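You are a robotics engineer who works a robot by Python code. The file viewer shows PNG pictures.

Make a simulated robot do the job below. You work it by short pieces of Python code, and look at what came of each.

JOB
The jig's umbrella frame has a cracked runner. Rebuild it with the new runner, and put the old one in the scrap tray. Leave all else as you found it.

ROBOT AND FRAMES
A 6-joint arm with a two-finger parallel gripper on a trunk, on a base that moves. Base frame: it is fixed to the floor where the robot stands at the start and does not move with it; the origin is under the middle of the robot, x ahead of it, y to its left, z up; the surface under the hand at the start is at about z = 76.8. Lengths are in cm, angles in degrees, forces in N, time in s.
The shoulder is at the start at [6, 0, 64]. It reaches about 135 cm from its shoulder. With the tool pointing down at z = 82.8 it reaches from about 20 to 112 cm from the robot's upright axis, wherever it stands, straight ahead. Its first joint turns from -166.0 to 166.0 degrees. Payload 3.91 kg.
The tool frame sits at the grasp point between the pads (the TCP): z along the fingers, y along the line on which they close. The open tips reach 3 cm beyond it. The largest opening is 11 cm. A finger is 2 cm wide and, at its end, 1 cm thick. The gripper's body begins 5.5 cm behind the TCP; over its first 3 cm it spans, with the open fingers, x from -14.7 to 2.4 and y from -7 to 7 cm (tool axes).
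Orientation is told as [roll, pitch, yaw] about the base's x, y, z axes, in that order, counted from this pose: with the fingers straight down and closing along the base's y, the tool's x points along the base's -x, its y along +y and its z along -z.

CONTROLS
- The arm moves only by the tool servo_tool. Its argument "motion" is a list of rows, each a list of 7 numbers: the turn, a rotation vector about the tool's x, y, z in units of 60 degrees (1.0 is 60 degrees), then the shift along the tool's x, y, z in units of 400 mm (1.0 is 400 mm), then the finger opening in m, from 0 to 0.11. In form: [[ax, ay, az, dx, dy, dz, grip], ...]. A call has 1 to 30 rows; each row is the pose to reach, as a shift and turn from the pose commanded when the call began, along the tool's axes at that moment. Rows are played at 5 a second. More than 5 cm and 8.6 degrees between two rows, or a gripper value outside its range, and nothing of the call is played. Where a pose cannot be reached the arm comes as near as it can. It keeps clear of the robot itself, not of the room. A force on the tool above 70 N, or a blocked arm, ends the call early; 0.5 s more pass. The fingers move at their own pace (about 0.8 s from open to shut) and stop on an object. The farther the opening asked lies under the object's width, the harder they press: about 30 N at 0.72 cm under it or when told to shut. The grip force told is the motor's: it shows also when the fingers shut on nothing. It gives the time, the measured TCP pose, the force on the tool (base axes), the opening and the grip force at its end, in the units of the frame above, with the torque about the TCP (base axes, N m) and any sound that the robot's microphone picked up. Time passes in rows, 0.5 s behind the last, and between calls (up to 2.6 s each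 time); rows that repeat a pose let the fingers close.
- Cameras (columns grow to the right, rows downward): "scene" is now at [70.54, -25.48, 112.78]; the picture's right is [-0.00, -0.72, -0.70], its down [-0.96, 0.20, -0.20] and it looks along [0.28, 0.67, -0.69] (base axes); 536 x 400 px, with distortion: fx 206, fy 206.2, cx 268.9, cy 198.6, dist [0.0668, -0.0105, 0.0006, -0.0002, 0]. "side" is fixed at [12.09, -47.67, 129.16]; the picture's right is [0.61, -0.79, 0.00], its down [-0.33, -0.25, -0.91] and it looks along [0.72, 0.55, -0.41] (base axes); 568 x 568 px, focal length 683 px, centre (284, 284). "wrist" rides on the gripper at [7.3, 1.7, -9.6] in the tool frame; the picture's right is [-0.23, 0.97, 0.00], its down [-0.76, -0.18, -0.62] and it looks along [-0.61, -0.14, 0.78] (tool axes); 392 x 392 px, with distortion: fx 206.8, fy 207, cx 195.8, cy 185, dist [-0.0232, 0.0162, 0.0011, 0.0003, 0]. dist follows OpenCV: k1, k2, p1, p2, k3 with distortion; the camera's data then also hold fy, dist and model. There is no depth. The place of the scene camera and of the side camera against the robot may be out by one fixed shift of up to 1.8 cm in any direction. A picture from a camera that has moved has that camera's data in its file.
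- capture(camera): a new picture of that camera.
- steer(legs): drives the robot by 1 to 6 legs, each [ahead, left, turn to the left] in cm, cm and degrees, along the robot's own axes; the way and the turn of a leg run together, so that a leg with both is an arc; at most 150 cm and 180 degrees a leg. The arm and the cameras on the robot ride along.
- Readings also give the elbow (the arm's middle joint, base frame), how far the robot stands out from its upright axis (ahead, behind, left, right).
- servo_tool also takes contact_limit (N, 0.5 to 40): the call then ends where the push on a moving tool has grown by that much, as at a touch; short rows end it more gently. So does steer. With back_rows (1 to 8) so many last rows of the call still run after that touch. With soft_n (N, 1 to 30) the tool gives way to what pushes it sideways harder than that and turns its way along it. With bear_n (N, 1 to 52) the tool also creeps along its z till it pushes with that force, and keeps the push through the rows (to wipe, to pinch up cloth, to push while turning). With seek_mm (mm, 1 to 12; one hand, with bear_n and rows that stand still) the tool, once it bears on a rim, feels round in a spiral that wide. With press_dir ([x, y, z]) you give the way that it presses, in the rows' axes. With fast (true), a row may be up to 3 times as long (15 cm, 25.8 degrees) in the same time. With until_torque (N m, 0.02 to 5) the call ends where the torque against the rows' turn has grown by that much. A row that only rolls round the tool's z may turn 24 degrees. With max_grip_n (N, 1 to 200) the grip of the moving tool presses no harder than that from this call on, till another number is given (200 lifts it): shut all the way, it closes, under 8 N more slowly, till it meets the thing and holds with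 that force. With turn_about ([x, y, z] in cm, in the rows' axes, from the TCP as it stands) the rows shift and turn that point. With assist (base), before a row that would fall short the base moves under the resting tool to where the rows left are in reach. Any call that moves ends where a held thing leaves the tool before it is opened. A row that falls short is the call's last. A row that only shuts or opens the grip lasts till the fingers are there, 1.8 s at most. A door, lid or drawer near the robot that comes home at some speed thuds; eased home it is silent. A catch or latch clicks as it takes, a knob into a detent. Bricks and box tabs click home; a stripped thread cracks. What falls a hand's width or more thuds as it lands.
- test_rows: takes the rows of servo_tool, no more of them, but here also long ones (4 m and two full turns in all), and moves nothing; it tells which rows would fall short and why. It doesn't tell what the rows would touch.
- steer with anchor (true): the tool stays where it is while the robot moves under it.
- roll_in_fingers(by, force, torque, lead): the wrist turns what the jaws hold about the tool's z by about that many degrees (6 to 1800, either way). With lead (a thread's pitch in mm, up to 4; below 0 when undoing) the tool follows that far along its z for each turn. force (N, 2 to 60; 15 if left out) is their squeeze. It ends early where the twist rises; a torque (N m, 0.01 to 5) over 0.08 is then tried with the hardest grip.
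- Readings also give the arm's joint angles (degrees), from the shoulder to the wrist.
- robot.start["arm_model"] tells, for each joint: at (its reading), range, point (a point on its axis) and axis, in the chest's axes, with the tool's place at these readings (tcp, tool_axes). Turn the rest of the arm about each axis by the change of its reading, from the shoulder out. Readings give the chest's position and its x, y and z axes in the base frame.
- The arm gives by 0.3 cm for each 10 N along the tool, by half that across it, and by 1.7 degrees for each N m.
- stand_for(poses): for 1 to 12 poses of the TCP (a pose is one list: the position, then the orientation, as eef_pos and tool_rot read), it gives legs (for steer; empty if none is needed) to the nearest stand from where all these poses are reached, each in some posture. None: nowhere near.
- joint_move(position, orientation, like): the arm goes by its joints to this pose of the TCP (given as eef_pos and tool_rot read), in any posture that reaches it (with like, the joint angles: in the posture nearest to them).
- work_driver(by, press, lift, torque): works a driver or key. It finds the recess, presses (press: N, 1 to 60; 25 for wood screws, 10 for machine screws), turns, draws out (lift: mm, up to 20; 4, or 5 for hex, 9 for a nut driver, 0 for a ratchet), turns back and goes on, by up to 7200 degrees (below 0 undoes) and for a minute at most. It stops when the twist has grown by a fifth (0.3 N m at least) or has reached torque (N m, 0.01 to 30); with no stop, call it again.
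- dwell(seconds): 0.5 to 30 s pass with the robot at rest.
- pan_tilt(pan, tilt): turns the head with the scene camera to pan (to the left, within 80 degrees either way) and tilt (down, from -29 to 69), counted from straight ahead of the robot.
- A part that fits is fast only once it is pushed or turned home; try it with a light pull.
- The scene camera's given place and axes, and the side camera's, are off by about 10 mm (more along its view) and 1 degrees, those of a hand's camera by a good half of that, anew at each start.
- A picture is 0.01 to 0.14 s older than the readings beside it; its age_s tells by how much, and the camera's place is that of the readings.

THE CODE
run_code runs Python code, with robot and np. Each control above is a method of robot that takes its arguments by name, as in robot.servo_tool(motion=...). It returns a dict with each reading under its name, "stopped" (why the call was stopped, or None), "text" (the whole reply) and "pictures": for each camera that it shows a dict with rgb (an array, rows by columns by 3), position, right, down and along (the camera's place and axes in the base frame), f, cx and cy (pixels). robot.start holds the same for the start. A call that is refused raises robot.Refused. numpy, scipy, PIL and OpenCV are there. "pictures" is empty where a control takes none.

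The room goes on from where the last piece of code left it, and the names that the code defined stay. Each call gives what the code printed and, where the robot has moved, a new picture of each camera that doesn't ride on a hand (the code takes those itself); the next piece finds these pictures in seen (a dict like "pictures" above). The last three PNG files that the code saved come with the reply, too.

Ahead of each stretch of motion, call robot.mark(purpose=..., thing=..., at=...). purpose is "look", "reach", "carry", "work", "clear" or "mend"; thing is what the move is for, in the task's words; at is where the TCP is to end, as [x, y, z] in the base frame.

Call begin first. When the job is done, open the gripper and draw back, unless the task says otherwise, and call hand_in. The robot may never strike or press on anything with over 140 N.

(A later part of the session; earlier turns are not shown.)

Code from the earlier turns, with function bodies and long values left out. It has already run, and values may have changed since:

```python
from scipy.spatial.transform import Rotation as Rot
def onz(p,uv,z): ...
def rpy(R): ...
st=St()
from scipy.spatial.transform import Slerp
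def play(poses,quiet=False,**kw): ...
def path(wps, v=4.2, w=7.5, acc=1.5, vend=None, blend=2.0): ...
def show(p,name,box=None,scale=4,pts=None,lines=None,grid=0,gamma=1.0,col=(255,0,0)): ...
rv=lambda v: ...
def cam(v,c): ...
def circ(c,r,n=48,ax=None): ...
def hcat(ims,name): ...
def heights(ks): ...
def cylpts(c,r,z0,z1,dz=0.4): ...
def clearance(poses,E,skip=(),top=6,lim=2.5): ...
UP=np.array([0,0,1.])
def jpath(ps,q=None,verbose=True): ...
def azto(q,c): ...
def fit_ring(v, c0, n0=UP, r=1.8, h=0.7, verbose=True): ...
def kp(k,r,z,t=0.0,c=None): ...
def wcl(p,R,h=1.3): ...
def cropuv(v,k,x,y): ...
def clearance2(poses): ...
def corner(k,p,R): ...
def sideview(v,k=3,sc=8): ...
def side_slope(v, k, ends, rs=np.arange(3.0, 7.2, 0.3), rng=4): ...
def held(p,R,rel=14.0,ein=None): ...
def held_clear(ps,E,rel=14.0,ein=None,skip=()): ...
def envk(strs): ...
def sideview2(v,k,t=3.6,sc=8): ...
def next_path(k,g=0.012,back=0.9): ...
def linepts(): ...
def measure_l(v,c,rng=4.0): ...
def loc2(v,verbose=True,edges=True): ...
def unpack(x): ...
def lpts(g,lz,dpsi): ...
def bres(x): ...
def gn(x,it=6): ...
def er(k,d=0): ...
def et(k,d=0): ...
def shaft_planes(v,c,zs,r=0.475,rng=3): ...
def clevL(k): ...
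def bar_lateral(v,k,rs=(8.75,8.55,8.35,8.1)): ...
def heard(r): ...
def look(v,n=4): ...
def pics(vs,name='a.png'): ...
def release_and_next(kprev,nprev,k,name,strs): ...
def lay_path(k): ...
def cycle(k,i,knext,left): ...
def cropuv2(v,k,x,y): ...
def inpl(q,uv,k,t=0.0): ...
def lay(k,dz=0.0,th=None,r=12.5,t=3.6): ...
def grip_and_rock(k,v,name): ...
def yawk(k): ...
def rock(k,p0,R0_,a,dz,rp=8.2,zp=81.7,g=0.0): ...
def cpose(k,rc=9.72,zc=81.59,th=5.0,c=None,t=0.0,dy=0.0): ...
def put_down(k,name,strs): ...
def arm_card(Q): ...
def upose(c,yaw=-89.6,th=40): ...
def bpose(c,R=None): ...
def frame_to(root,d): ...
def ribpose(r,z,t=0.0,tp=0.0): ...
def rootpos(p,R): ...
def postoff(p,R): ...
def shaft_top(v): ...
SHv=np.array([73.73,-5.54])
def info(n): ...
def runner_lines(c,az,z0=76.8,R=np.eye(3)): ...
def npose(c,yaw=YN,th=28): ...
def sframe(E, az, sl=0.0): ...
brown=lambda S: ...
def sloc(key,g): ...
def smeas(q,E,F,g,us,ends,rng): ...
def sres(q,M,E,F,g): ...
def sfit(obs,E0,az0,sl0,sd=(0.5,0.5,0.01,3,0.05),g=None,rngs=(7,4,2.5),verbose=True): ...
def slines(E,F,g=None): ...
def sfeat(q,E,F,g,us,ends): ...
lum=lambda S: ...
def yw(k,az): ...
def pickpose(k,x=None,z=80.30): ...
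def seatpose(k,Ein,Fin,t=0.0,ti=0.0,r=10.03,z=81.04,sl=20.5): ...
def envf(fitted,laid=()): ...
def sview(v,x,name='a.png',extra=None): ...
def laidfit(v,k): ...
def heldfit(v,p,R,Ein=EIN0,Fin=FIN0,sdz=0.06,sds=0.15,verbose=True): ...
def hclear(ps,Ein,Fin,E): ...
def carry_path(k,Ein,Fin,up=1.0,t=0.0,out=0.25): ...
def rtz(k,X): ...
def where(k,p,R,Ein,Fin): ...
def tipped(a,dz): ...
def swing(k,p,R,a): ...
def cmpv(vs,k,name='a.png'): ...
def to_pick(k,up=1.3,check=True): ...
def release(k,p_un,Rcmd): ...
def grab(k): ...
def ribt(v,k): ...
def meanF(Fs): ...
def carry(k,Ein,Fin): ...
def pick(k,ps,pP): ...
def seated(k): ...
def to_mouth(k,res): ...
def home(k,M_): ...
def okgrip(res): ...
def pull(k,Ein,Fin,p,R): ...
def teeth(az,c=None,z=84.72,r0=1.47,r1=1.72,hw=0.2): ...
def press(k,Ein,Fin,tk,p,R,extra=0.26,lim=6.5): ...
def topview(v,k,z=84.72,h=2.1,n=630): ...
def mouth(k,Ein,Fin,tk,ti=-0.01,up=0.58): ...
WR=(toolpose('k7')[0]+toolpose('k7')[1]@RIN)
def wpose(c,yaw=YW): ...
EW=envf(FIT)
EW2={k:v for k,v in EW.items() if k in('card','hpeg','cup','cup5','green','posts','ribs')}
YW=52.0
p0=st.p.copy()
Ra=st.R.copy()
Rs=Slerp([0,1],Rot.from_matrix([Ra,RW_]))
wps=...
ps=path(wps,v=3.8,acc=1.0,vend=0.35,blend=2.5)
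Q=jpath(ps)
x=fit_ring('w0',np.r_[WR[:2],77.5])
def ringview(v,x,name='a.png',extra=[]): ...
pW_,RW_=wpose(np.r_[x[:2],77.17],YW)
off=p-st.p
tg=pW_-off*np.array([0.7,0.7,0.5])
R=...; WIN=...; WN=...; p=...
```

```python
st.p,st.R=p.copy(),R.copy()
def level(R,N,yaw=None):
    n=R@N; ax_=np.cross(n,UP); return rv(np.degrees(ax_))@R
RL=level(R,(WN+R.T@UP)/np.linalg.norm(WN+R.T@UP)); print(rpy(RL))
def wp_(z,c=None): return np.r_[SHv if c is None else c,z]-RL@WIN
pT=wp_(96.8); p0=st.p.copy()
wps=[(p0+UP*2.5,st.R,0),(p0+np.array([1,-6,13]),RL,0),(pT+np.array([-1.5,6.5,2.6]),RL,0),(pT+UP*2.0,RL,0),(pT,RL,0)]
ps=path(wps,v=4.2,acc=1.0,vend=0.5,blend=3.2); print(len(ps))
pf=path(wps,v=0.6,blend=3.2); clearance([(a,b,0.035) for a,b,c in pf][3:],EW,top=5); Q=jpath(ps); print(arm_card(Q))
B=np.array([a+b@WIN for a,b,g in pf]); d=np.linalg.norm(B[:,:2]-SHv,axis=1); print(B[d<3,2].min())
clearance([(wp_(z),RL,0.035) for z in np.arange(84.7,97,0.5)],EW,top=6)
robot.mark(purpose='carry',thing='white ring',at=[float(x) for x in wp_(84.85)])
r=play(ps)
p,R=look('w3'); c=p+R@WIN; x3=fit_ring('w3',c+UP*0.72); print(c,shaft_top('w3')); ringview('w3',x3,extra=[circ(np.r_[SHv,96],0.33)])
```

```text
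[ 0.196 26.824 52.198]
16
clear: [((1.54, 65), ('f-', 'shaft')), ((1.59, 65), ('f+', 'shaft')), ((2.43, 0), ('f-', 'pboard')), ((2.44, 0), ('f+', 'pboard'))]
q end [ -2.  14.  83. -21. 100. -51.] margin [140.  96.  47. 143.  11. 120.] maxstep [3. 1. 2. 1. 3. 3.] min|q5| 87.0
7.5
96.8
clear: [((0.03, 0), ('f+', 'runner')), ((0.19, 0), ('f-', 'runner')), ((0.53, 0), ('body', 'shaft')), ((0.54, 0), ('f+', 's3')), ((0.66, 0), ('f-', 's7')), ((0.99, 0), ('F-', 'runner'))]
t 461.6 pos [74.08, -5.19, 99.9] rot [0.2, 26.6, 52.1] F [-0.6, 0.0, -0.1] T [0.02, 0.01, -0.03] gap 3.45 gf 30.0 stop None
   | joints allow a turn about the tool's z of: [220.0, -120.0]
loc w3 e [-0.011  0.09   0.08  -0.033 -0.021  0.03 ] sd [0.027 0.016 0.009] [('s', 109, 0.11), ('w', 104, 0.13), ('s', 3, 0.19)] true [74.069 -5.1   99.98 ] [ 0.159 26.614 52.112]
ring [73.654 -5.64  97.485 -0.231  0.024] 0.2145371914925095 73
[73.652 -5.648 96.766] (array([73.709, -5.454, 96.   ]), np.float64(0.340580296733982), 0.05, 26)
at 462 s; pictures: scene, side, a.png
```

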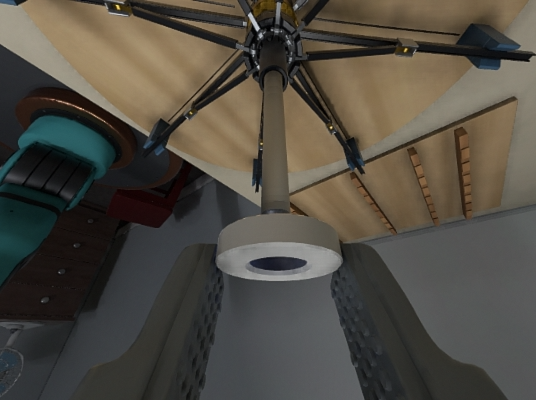

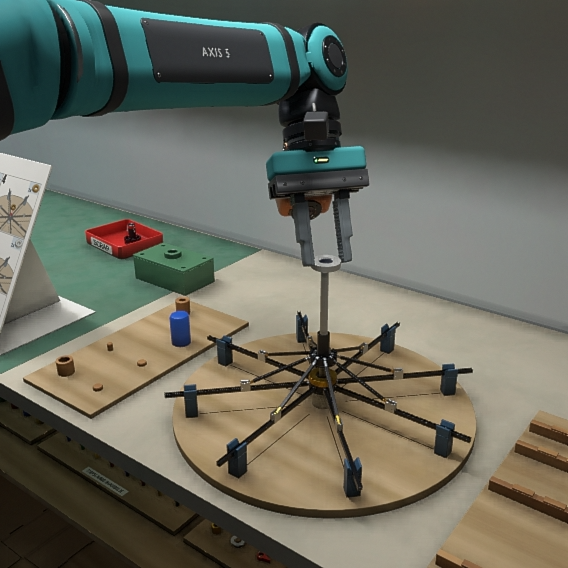

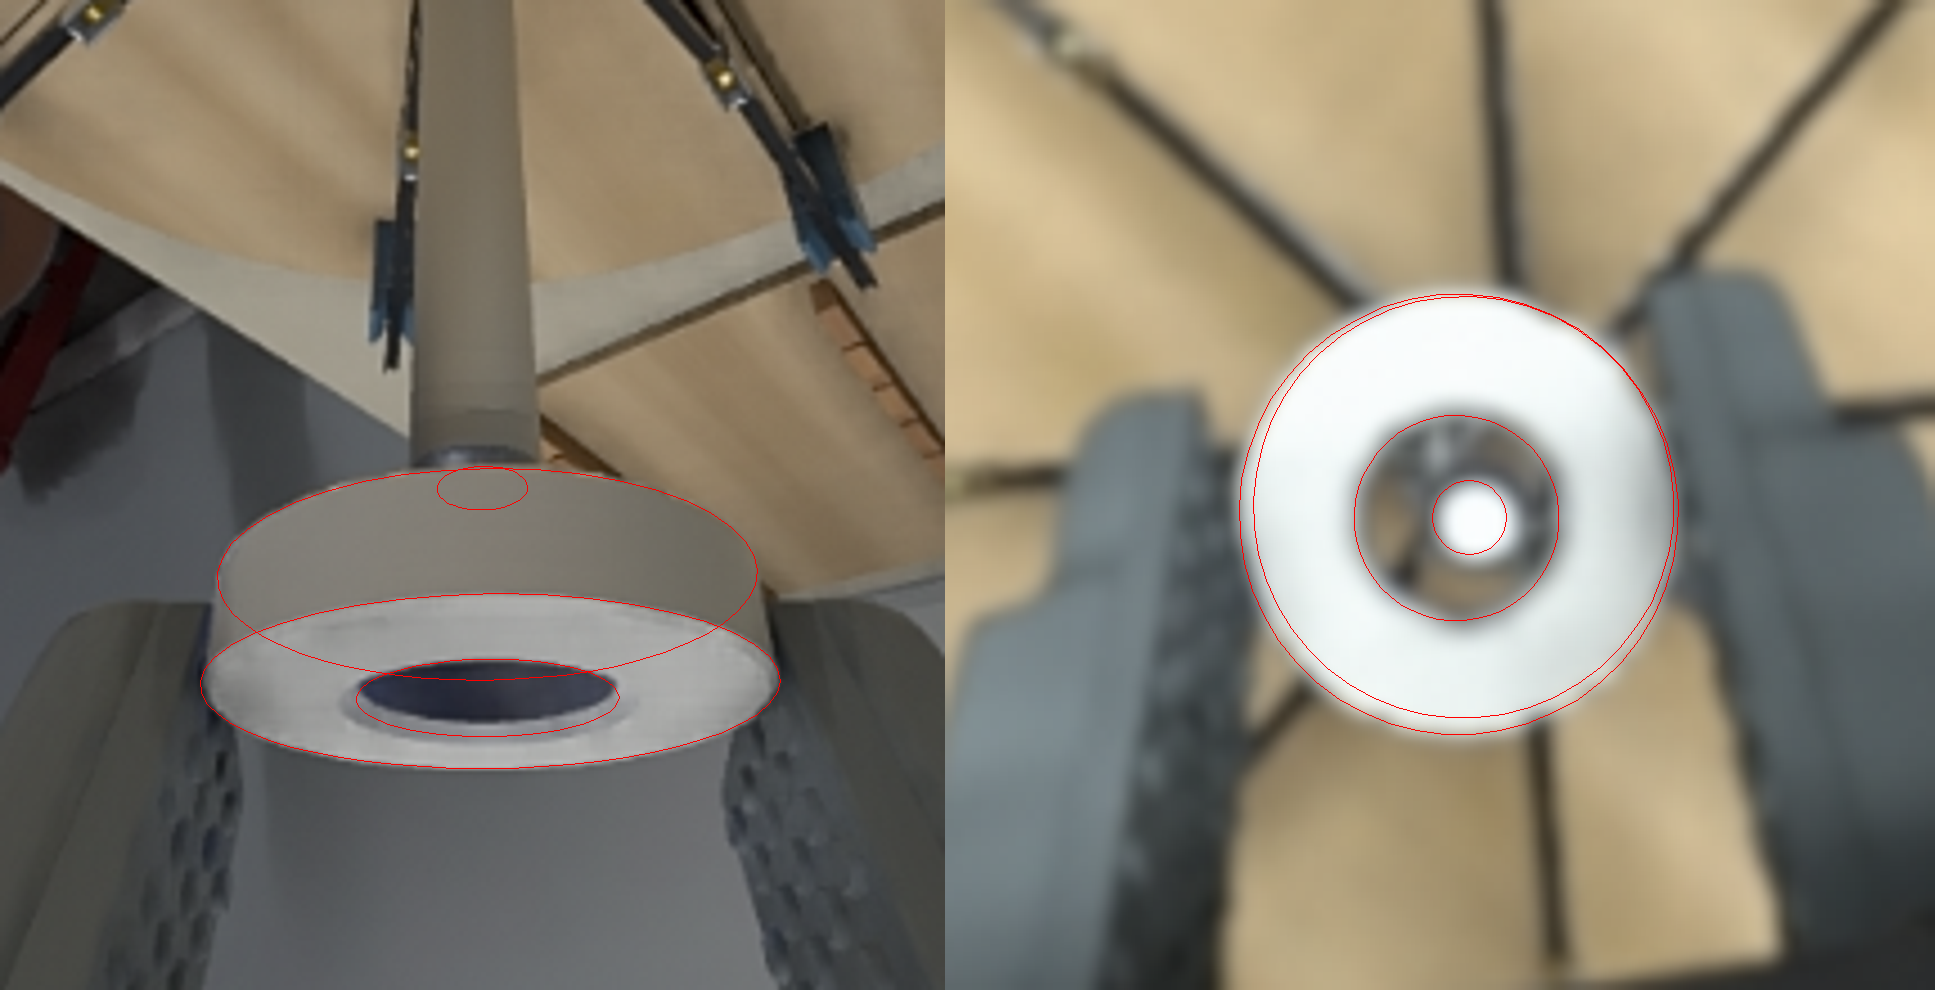

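```python
CS=np.array([73.72,-5.48]); off=p-st.p; print(off)
tg=wp_(88.15,CS)-off*np.array([0.6,0.6,0]); a_=wp_(96.3,CS)-off*np.array([0.8,0.8,0])
ps=path([(a_,RL,0),(tg,RL,0)],v=1.3,acc=0.35,vend=0.2,blend=0.2); print(len(ps))
r=play(ps,contact_limit=4)
p,R=look('w4'); c=p+R@WIN; x4=fit_ring('w4',c+UP*0.72); print(c)
q=cam('w4','scene'); az=azto(q,np.r_[SHv,87.6])
sp=[]
for z in(87.3,87.0,86.6,86.2,85.8): sp+=list(shaft_planes('w4','scene',[z],r=0.8,rng=5))
print(np.array(sp).round(3)); print(shaft_planes('w4','scene',[89.5,90,90.5,91],rng=5).round(3))
ringview('w4',x4,extra=[circ(np.r_[CS,87.6],0.8)])
```

```text
[-0.086 -0.117 -0.032]
12
t 466.0 pos [74.13, -4.73, 91.19] rot [0.2, 26.6, 52.1] F [-0.7, -0.4, -0.5] T [0.01, 0.02, 0.0] gap 3.45 gf 30.5 stop None
   | joints allow a turn about the tool's z of: [220.0, -120.0]
loc w4 e [-0.01  -0.105  0.126 -0.023  0.018  0.035] sd [0.012 0.01  0.01 ] [('s', 44, 0.09), ('w', 63, 0.1), ('s', 47, 0.05)] true [74.12  -4.835 91.316] [ 0.2   26.629 52.135]
ring [73.708 -5.376 88.821 -0.248  0.119] 0.2571019788494689 69
[73.701 -5.383 88.102]
[[87.3    0.15   0.811  0.821 -0.571]
 [86.6   -0.017  0.803  0.821 -0.571]
 [86.2   -0.016  0.805  0.821 -0.571]
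 [85.8   -0.07   0.864  0.821 -0.571]]
[[89.5   -0.023  0.502  0.821 -0.571]
 [90.    -0.022  0.492  0.821 -0.571]
 [90.5   -0.02   0.489  0.821 -0.571]
 [91.    -0.017  0.494  0.821 -0.571]]
at 466 s; pictures: scene, side, a.png
```

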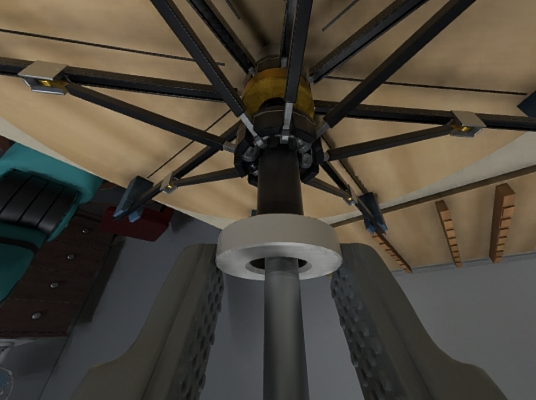

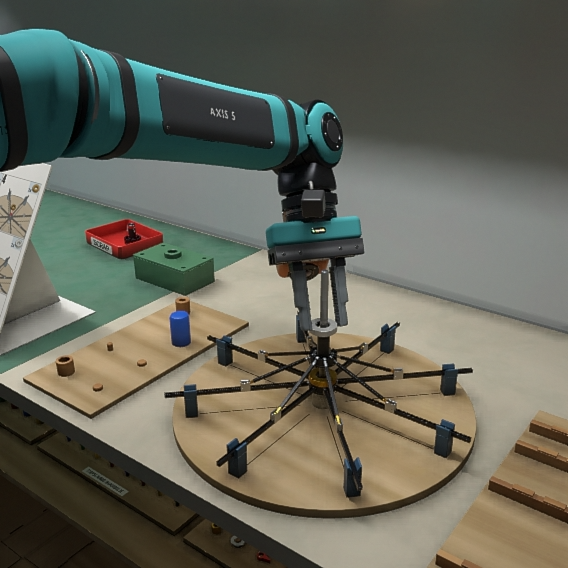

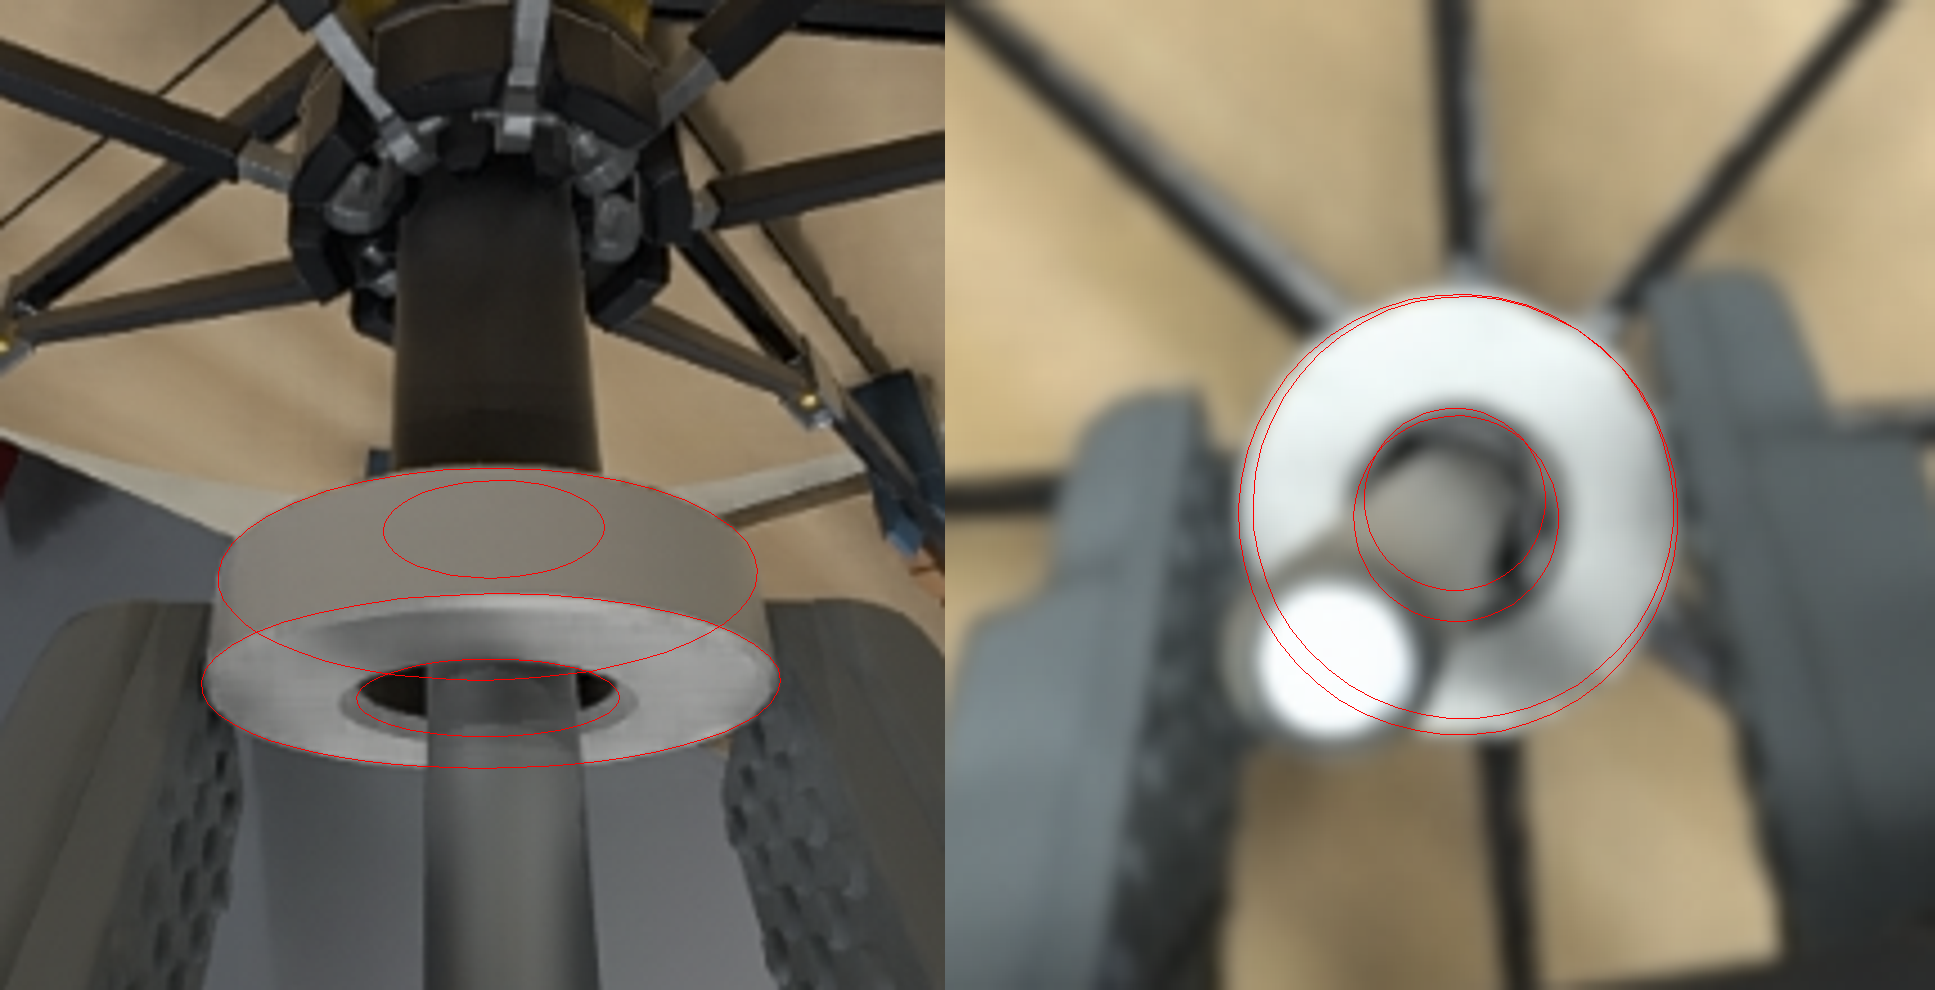

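```python
print(SHv,shaft_top('w4'),p-st.p)
p0=st.p.copy(); d=np.array([0.01,-0.10,0])
ps=[(p0+d*min(1,(i+1)/2)-UP*z,RL,0) for i,z in enumerate([0.1,0.25,0.42,0.6,0.8,1.05,1.4,1.85,2.3,2.65,2.85])]
r=play(ps,contact_limit=3.5); print(heard(r))
p,R=look('w5'); c=p+R@WIN; x5=fit_ring('w5',c+UP*0.72); print(c,shaft_top('w5')); print(shaft_planes('w5','scene',[86.5,87],r=0.8,rng=5).round(3))
ringview('w5',x5)
```

```text
[73.73 -5.54] (array([73.736, -5.464, 96.   ]), np.float64(0.3374420412303341), 0.11, 26) [-0.076  0.018 -0.045]
t 467.7 pos [74.02, -4.92, 90.79] rot [0.1, 26.6, 52.1] F [0.6, -0.9, -0.2] T [0.03, 0.02, 0.02] gap 3.45 gf 29.7 stop stopped in row 6: the force on the tool changed by as much as was asked; the commanded pose now lies on the row's line, as far along as the tool got
   | joints allow a turn about the tool's z of: [220.0, -120.0]
   | stopped in row 6: the force on the tool changed by as much as was asked; the commanded pose now lies on the row's line, as far along as the tool got
[]
loc w5 e [ 0.061 -0.072 -0.013  0.051  0.055 -0.007] sd [0.011 0.009 0.01 ] [('s', 47, 0.14), ('w', 63, 0.11), ('s', 45, 0.05)] true [74.081 -4.992 90.777] [ 0.184 26.594 52.131]
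ring [73.667 -5.53  88.294  2.698 -3.005] 0.23186331321942205 69
[73.664 -5.538 87.562] (array([73.723, -5.471, 96.   ]), np.float64(0.33630692505714566), 0.09, 26)
[[86.5   -0.024  0.8    0.815 -0.579]
 [87.    -0.03   0.9    0.815 -0.579]]
at 468 s; pictures: scene, side, a.png
```

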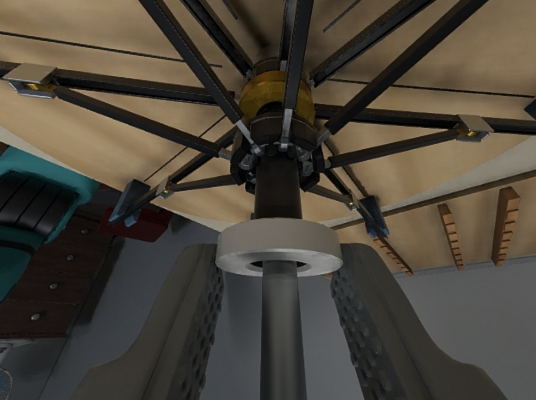

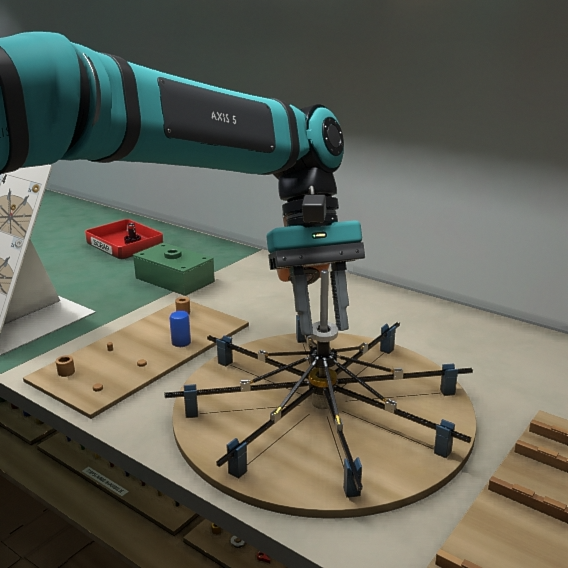

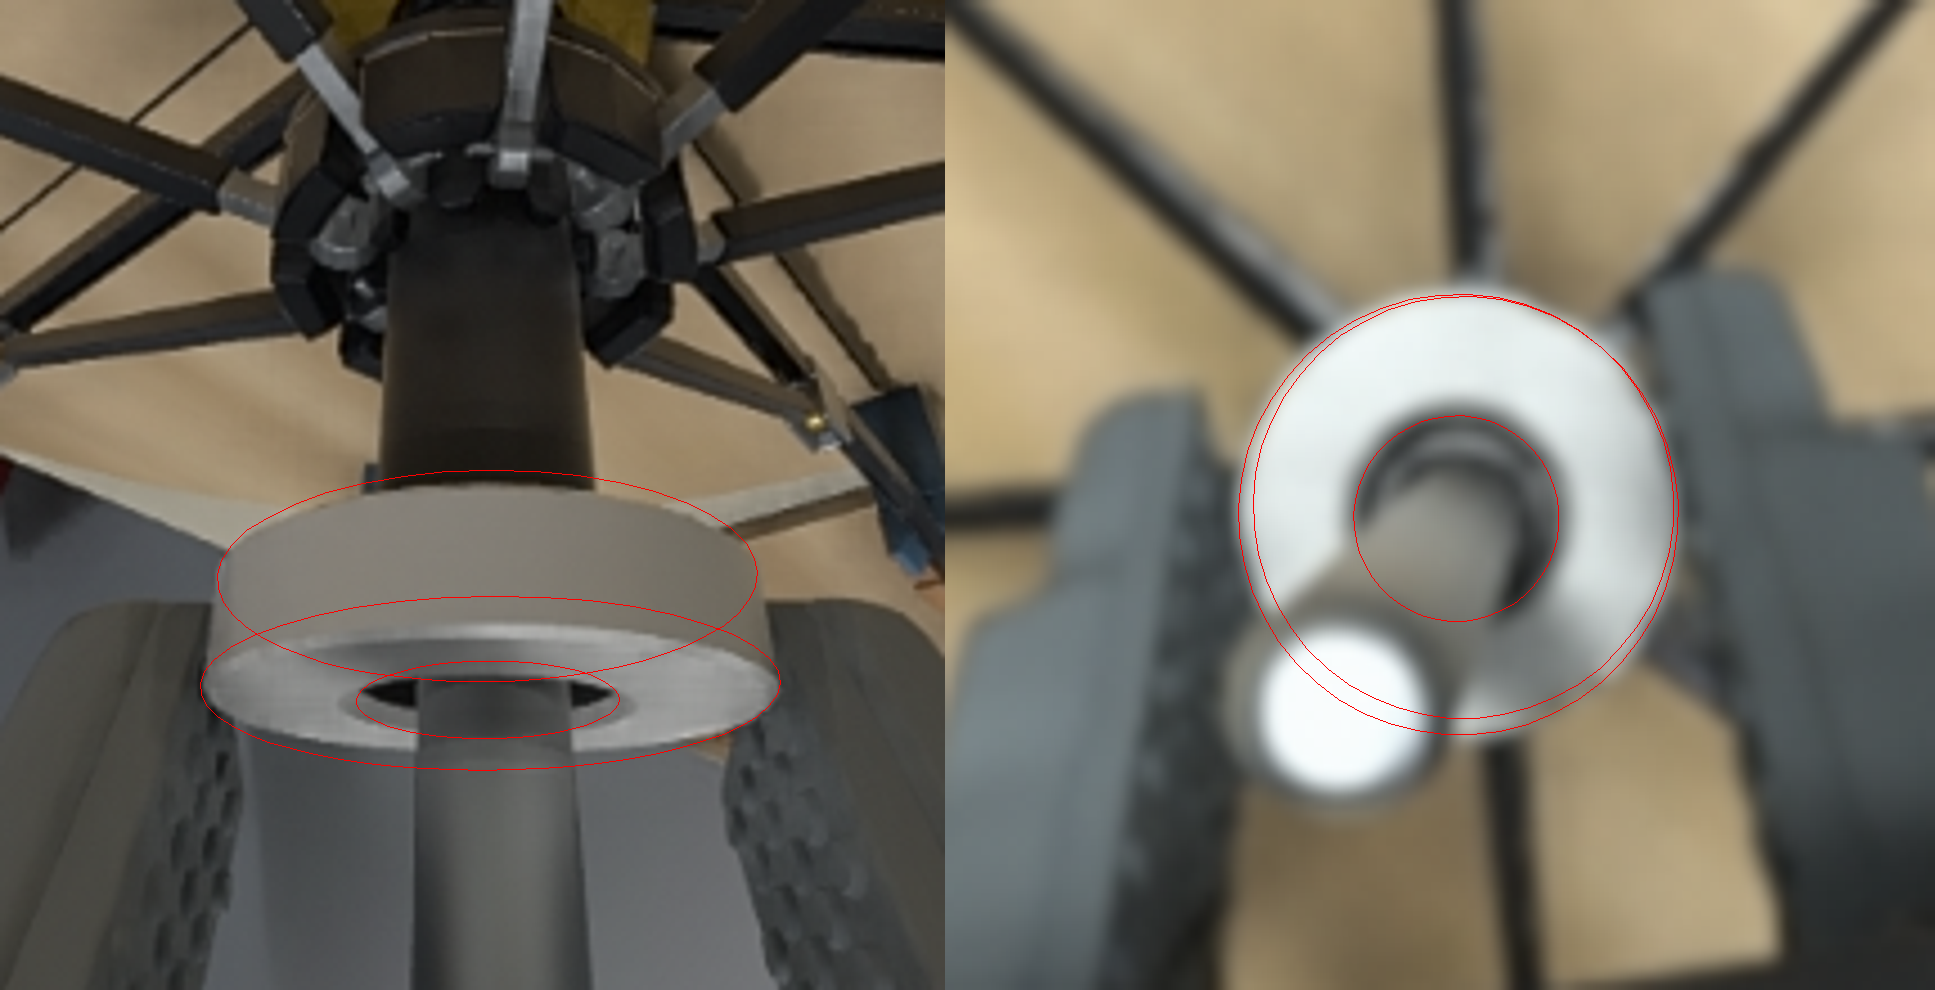

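```python
n=rv([x5[3],x5[4],0])@UP; bc=x5[:3]-0.72*n; WIN=R.T@(bc-p); WN=R.T@n; print(bc,WIN,WN)
st.p,st.R=p.copy(),R.copy()
def wpz(c,z,s):
    Rn=Slerp([0,1],Rot.from_matrix([R,level(R,WN)]))(s).as_matrix(); return (np.r_[c,z]-Rn@WIN,Rn,0)
C5=np.array([73.735,-5.49])
ps=[wpz(C5,87.64,0.3),wpz(C5,87.6,0.55),wpz(C5,87.5,0.75),wpz(C5,87.36,0.9),wpz(C5,87.2,0.9),wpz(C5,87.0,0.9)]
print(rpy(ps[-1][1])); jpath(ps)
r=play(ps,contact_limit=3.5); print(heard(r))
p,R=look('w6'); c=p+R@WIN; x6=fit_ring('w6',c+UP*0.72); print(c,shaft_top('w6')); print(shaft_planes('w6','scene',[86.0,86.3],r=0.8,rng=5).round(3))
ringview('w6',x6)
```

```text
[73.705 -5.496 87.576] [-0.871 -0.023  3.144] [ 0.509  0.015 -0.861]
[ 0.928 30.166 52.485]
q end [ -2.  16.  91. -22.  94. -47.] margin [162.  99.  56. 142.  21. 124.] maxstep [0. 1. 1. 1. 1. 0.] min|q5| 92.0
t 469.4 pos [74.28, -4.78, 90.1] rot [0.9, 30.2, 52.5] F [0.3, 0.4, -0.3] T [-0.03, -0.01, 0.02] gap 3.45 gf 30.3 stop None
   | joints allow a turn about the tool's z of: [220.0, -120.0]
[]
loc w6 e [ 0.002 -0.082  0.13   0.035 -0.068 -0.013] sd [0.012 0.008 0.01 ] [('s', 51, 0.15), ('w', 62, 0.1), ('s', 41, 0.06)] true [74.282 -4.862 90.23 ] [ 0.863 30.13  52.469]
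ring [73.751 -5.506 87.789  0.13  -0.295] 0.2656032823498688 71
[73.76  -5.501 87.074] (array([73.724, -5.486, 96.   ]), np.float64(0.3394539131124365), 0.07, 26)
[[86.    -0.055  0.851  0.807 -0.591]
 [86.3   -0.054  0.856  0.807 -0.591]]
at 469 s; pictures: scene, side, a.png
```

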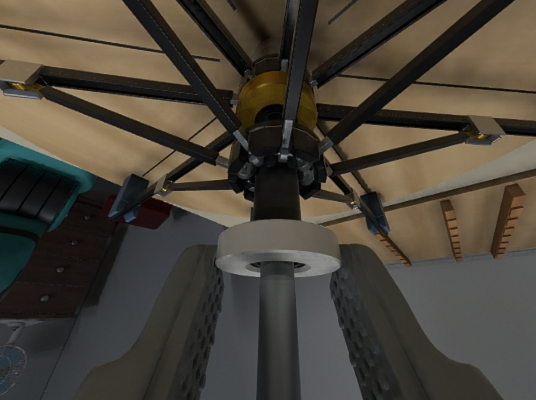

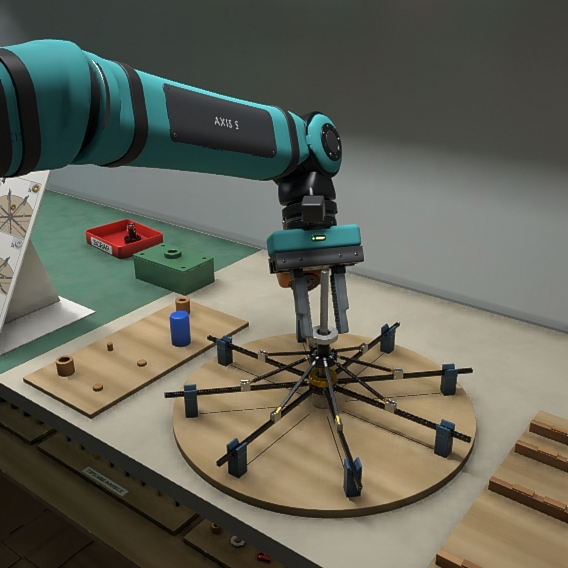

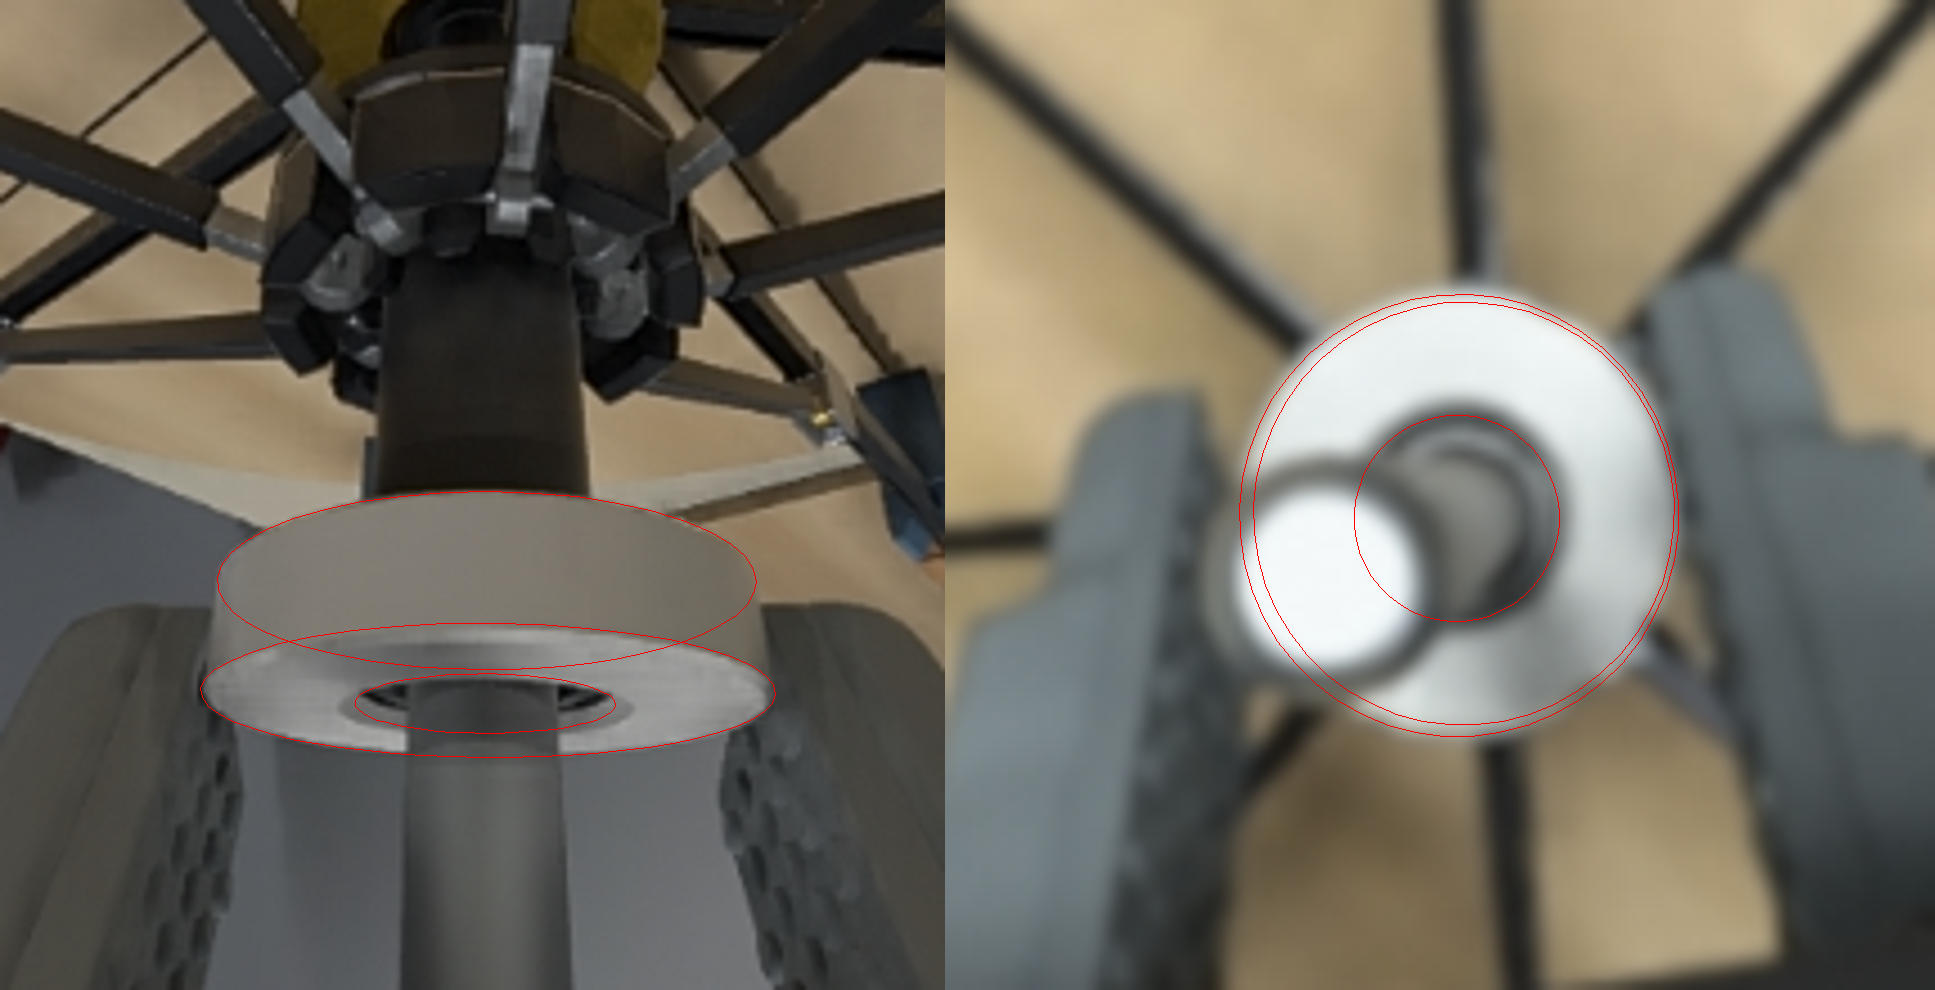

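```python
p0=st.p.copy(); Rw_=st.R.copy(); d=np.array([-0.02,-0.015,0])
robot.mark(purpose='work',thing='white ring',at=[float(x) for x in p-UP*2.25])
ps=[(p0+d*min(1,(i+1)/3)-UP*z,Rw_,0) for i,z in enumerate([0.3,0.75,1.2,1.6,1.9,2.1,2.22,2.32,2.42,2.5])]
r=play(ps,contact_limit=8); print(heard(r))
p,R=look('w7'); c=p+R@WIN; x7=fit_ring('w7',c+UP*0.72); print(c,st.p-p); heights(['hhover','w7'])
ringview('w7',x7)
```

```text
t 471.7 pos [74.38, -4.84, 88.06] rot [0.7, 30.2, 52.4] F [0.6, -0.2, 5.3] T [-0.07, -0.01, 0.02] gap 3.45 gf 29.3 stop None
   | joints allow a turn about the tool's z of: [210.0, -120.0]
   | heard: snap
['heard: snap']
loc w7 e [-0.115  0.022 -0.036 -0.057  0.084  0.001] sd [0.015 0.009 0.014] [('s', 32, 0.17), ('w', 43, 0.15), ('s', 27, 0.08)] true [74.265 -4.818 88.024] [ 0.737 30.297 52.419]
ring [73.733 -5.477 85.586 -0.71   0.464] 0.18141756137488885 69
[73.742 -5.469 84.87 ] [-0.024 -0.048 -0.368]
hhover   handle  0.00  0.00 | sleeve  0.00  0.00 | wring  0.00  0.00 | brass  0.00  0.00 | ribroot  0.00  0.00
w7       handle none | sleeve -0.63 -0.03 | wring -0.43  0.21 | brass -0.47 -0.11 | ribroot -0.57 -0.38
at 472 s; pictures: scene, side, a.png
```

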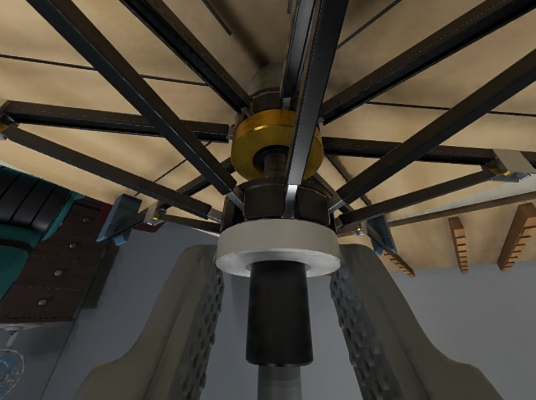

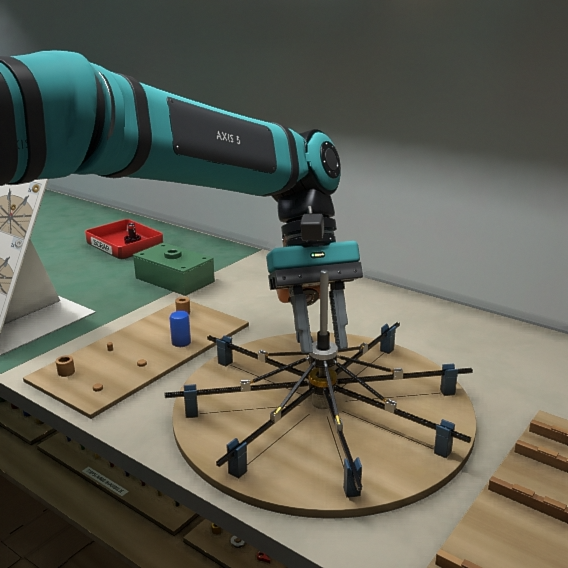

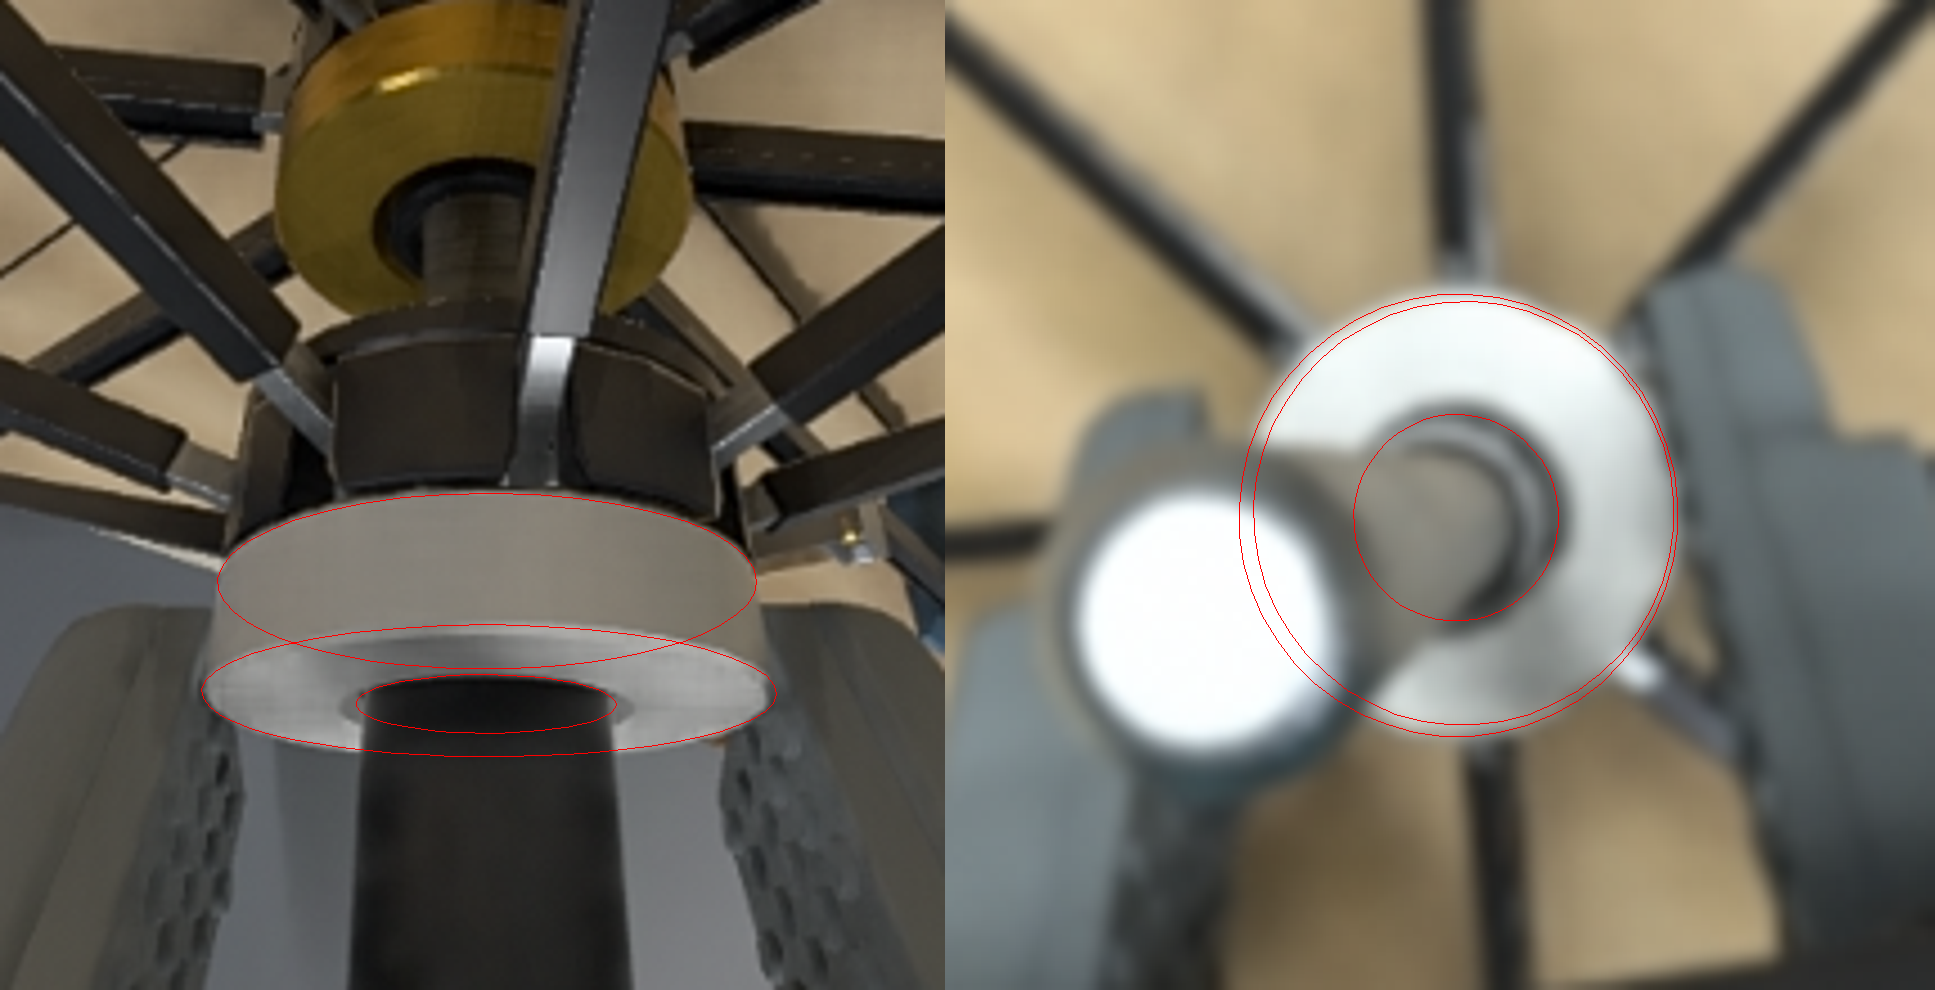

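```python
pseat=p.copy(); c_un=st.p+UP*0.32
r=play([(c_un,st.R,0),(c_un+UP*0.15,st.R,0),(c_un+UP*0.27,st.R,0),(c_un+UP*0.27,st.R,0),(c_un+UP*0.27,st.R,0)],contact_limit=14); print(heard(r))
p,R=look('w8'); print(p-pseat); heights(['w7','w8'])
hcat([show(cam(v,'scene'),None,box=(200,90,360,380),scale=4,gamma=0.7) for v in('w7','w8')],'a.png')
```

```text
t 472.9 pos [74.3, -4.98, 88.29] rot [0.9, 30.0, 52.5] F [0.6, -0.2, -1.4] T [0.03, -0.01, 0.0] gap 3.45 gf 30.4 stop None
   | mean force: [0.03, 0.29, -1.64]
   | joints allow a turn about the tool's z of: [210.0, -120.0]
[]
loc w8 e [-0.06   0.084 -0.027 -0.081  0.039 -0.037] sd [0.016 0.009 0.014] [('s', 32, 0.12), ('w', 43, 0.14), ('s', 25, 0.05)] true [74.24  -4.896 88.263] [ 0.879 30.088 52.452]
[-0.025 -0.078  0.239]
w7       handle none | sleeve -0.63 -0.03 | wring -0.43  0.21 | brass -0.47 -0.11 | ribroot -0.57 -0.38
w8       handle none | sleeve -0.23 -1.40 | wring -0.17 -1.12 | brass -0.33 -1.66 | ribroot -0.31 -1.66
at 473 s; pictures: scene, side, a.png
```

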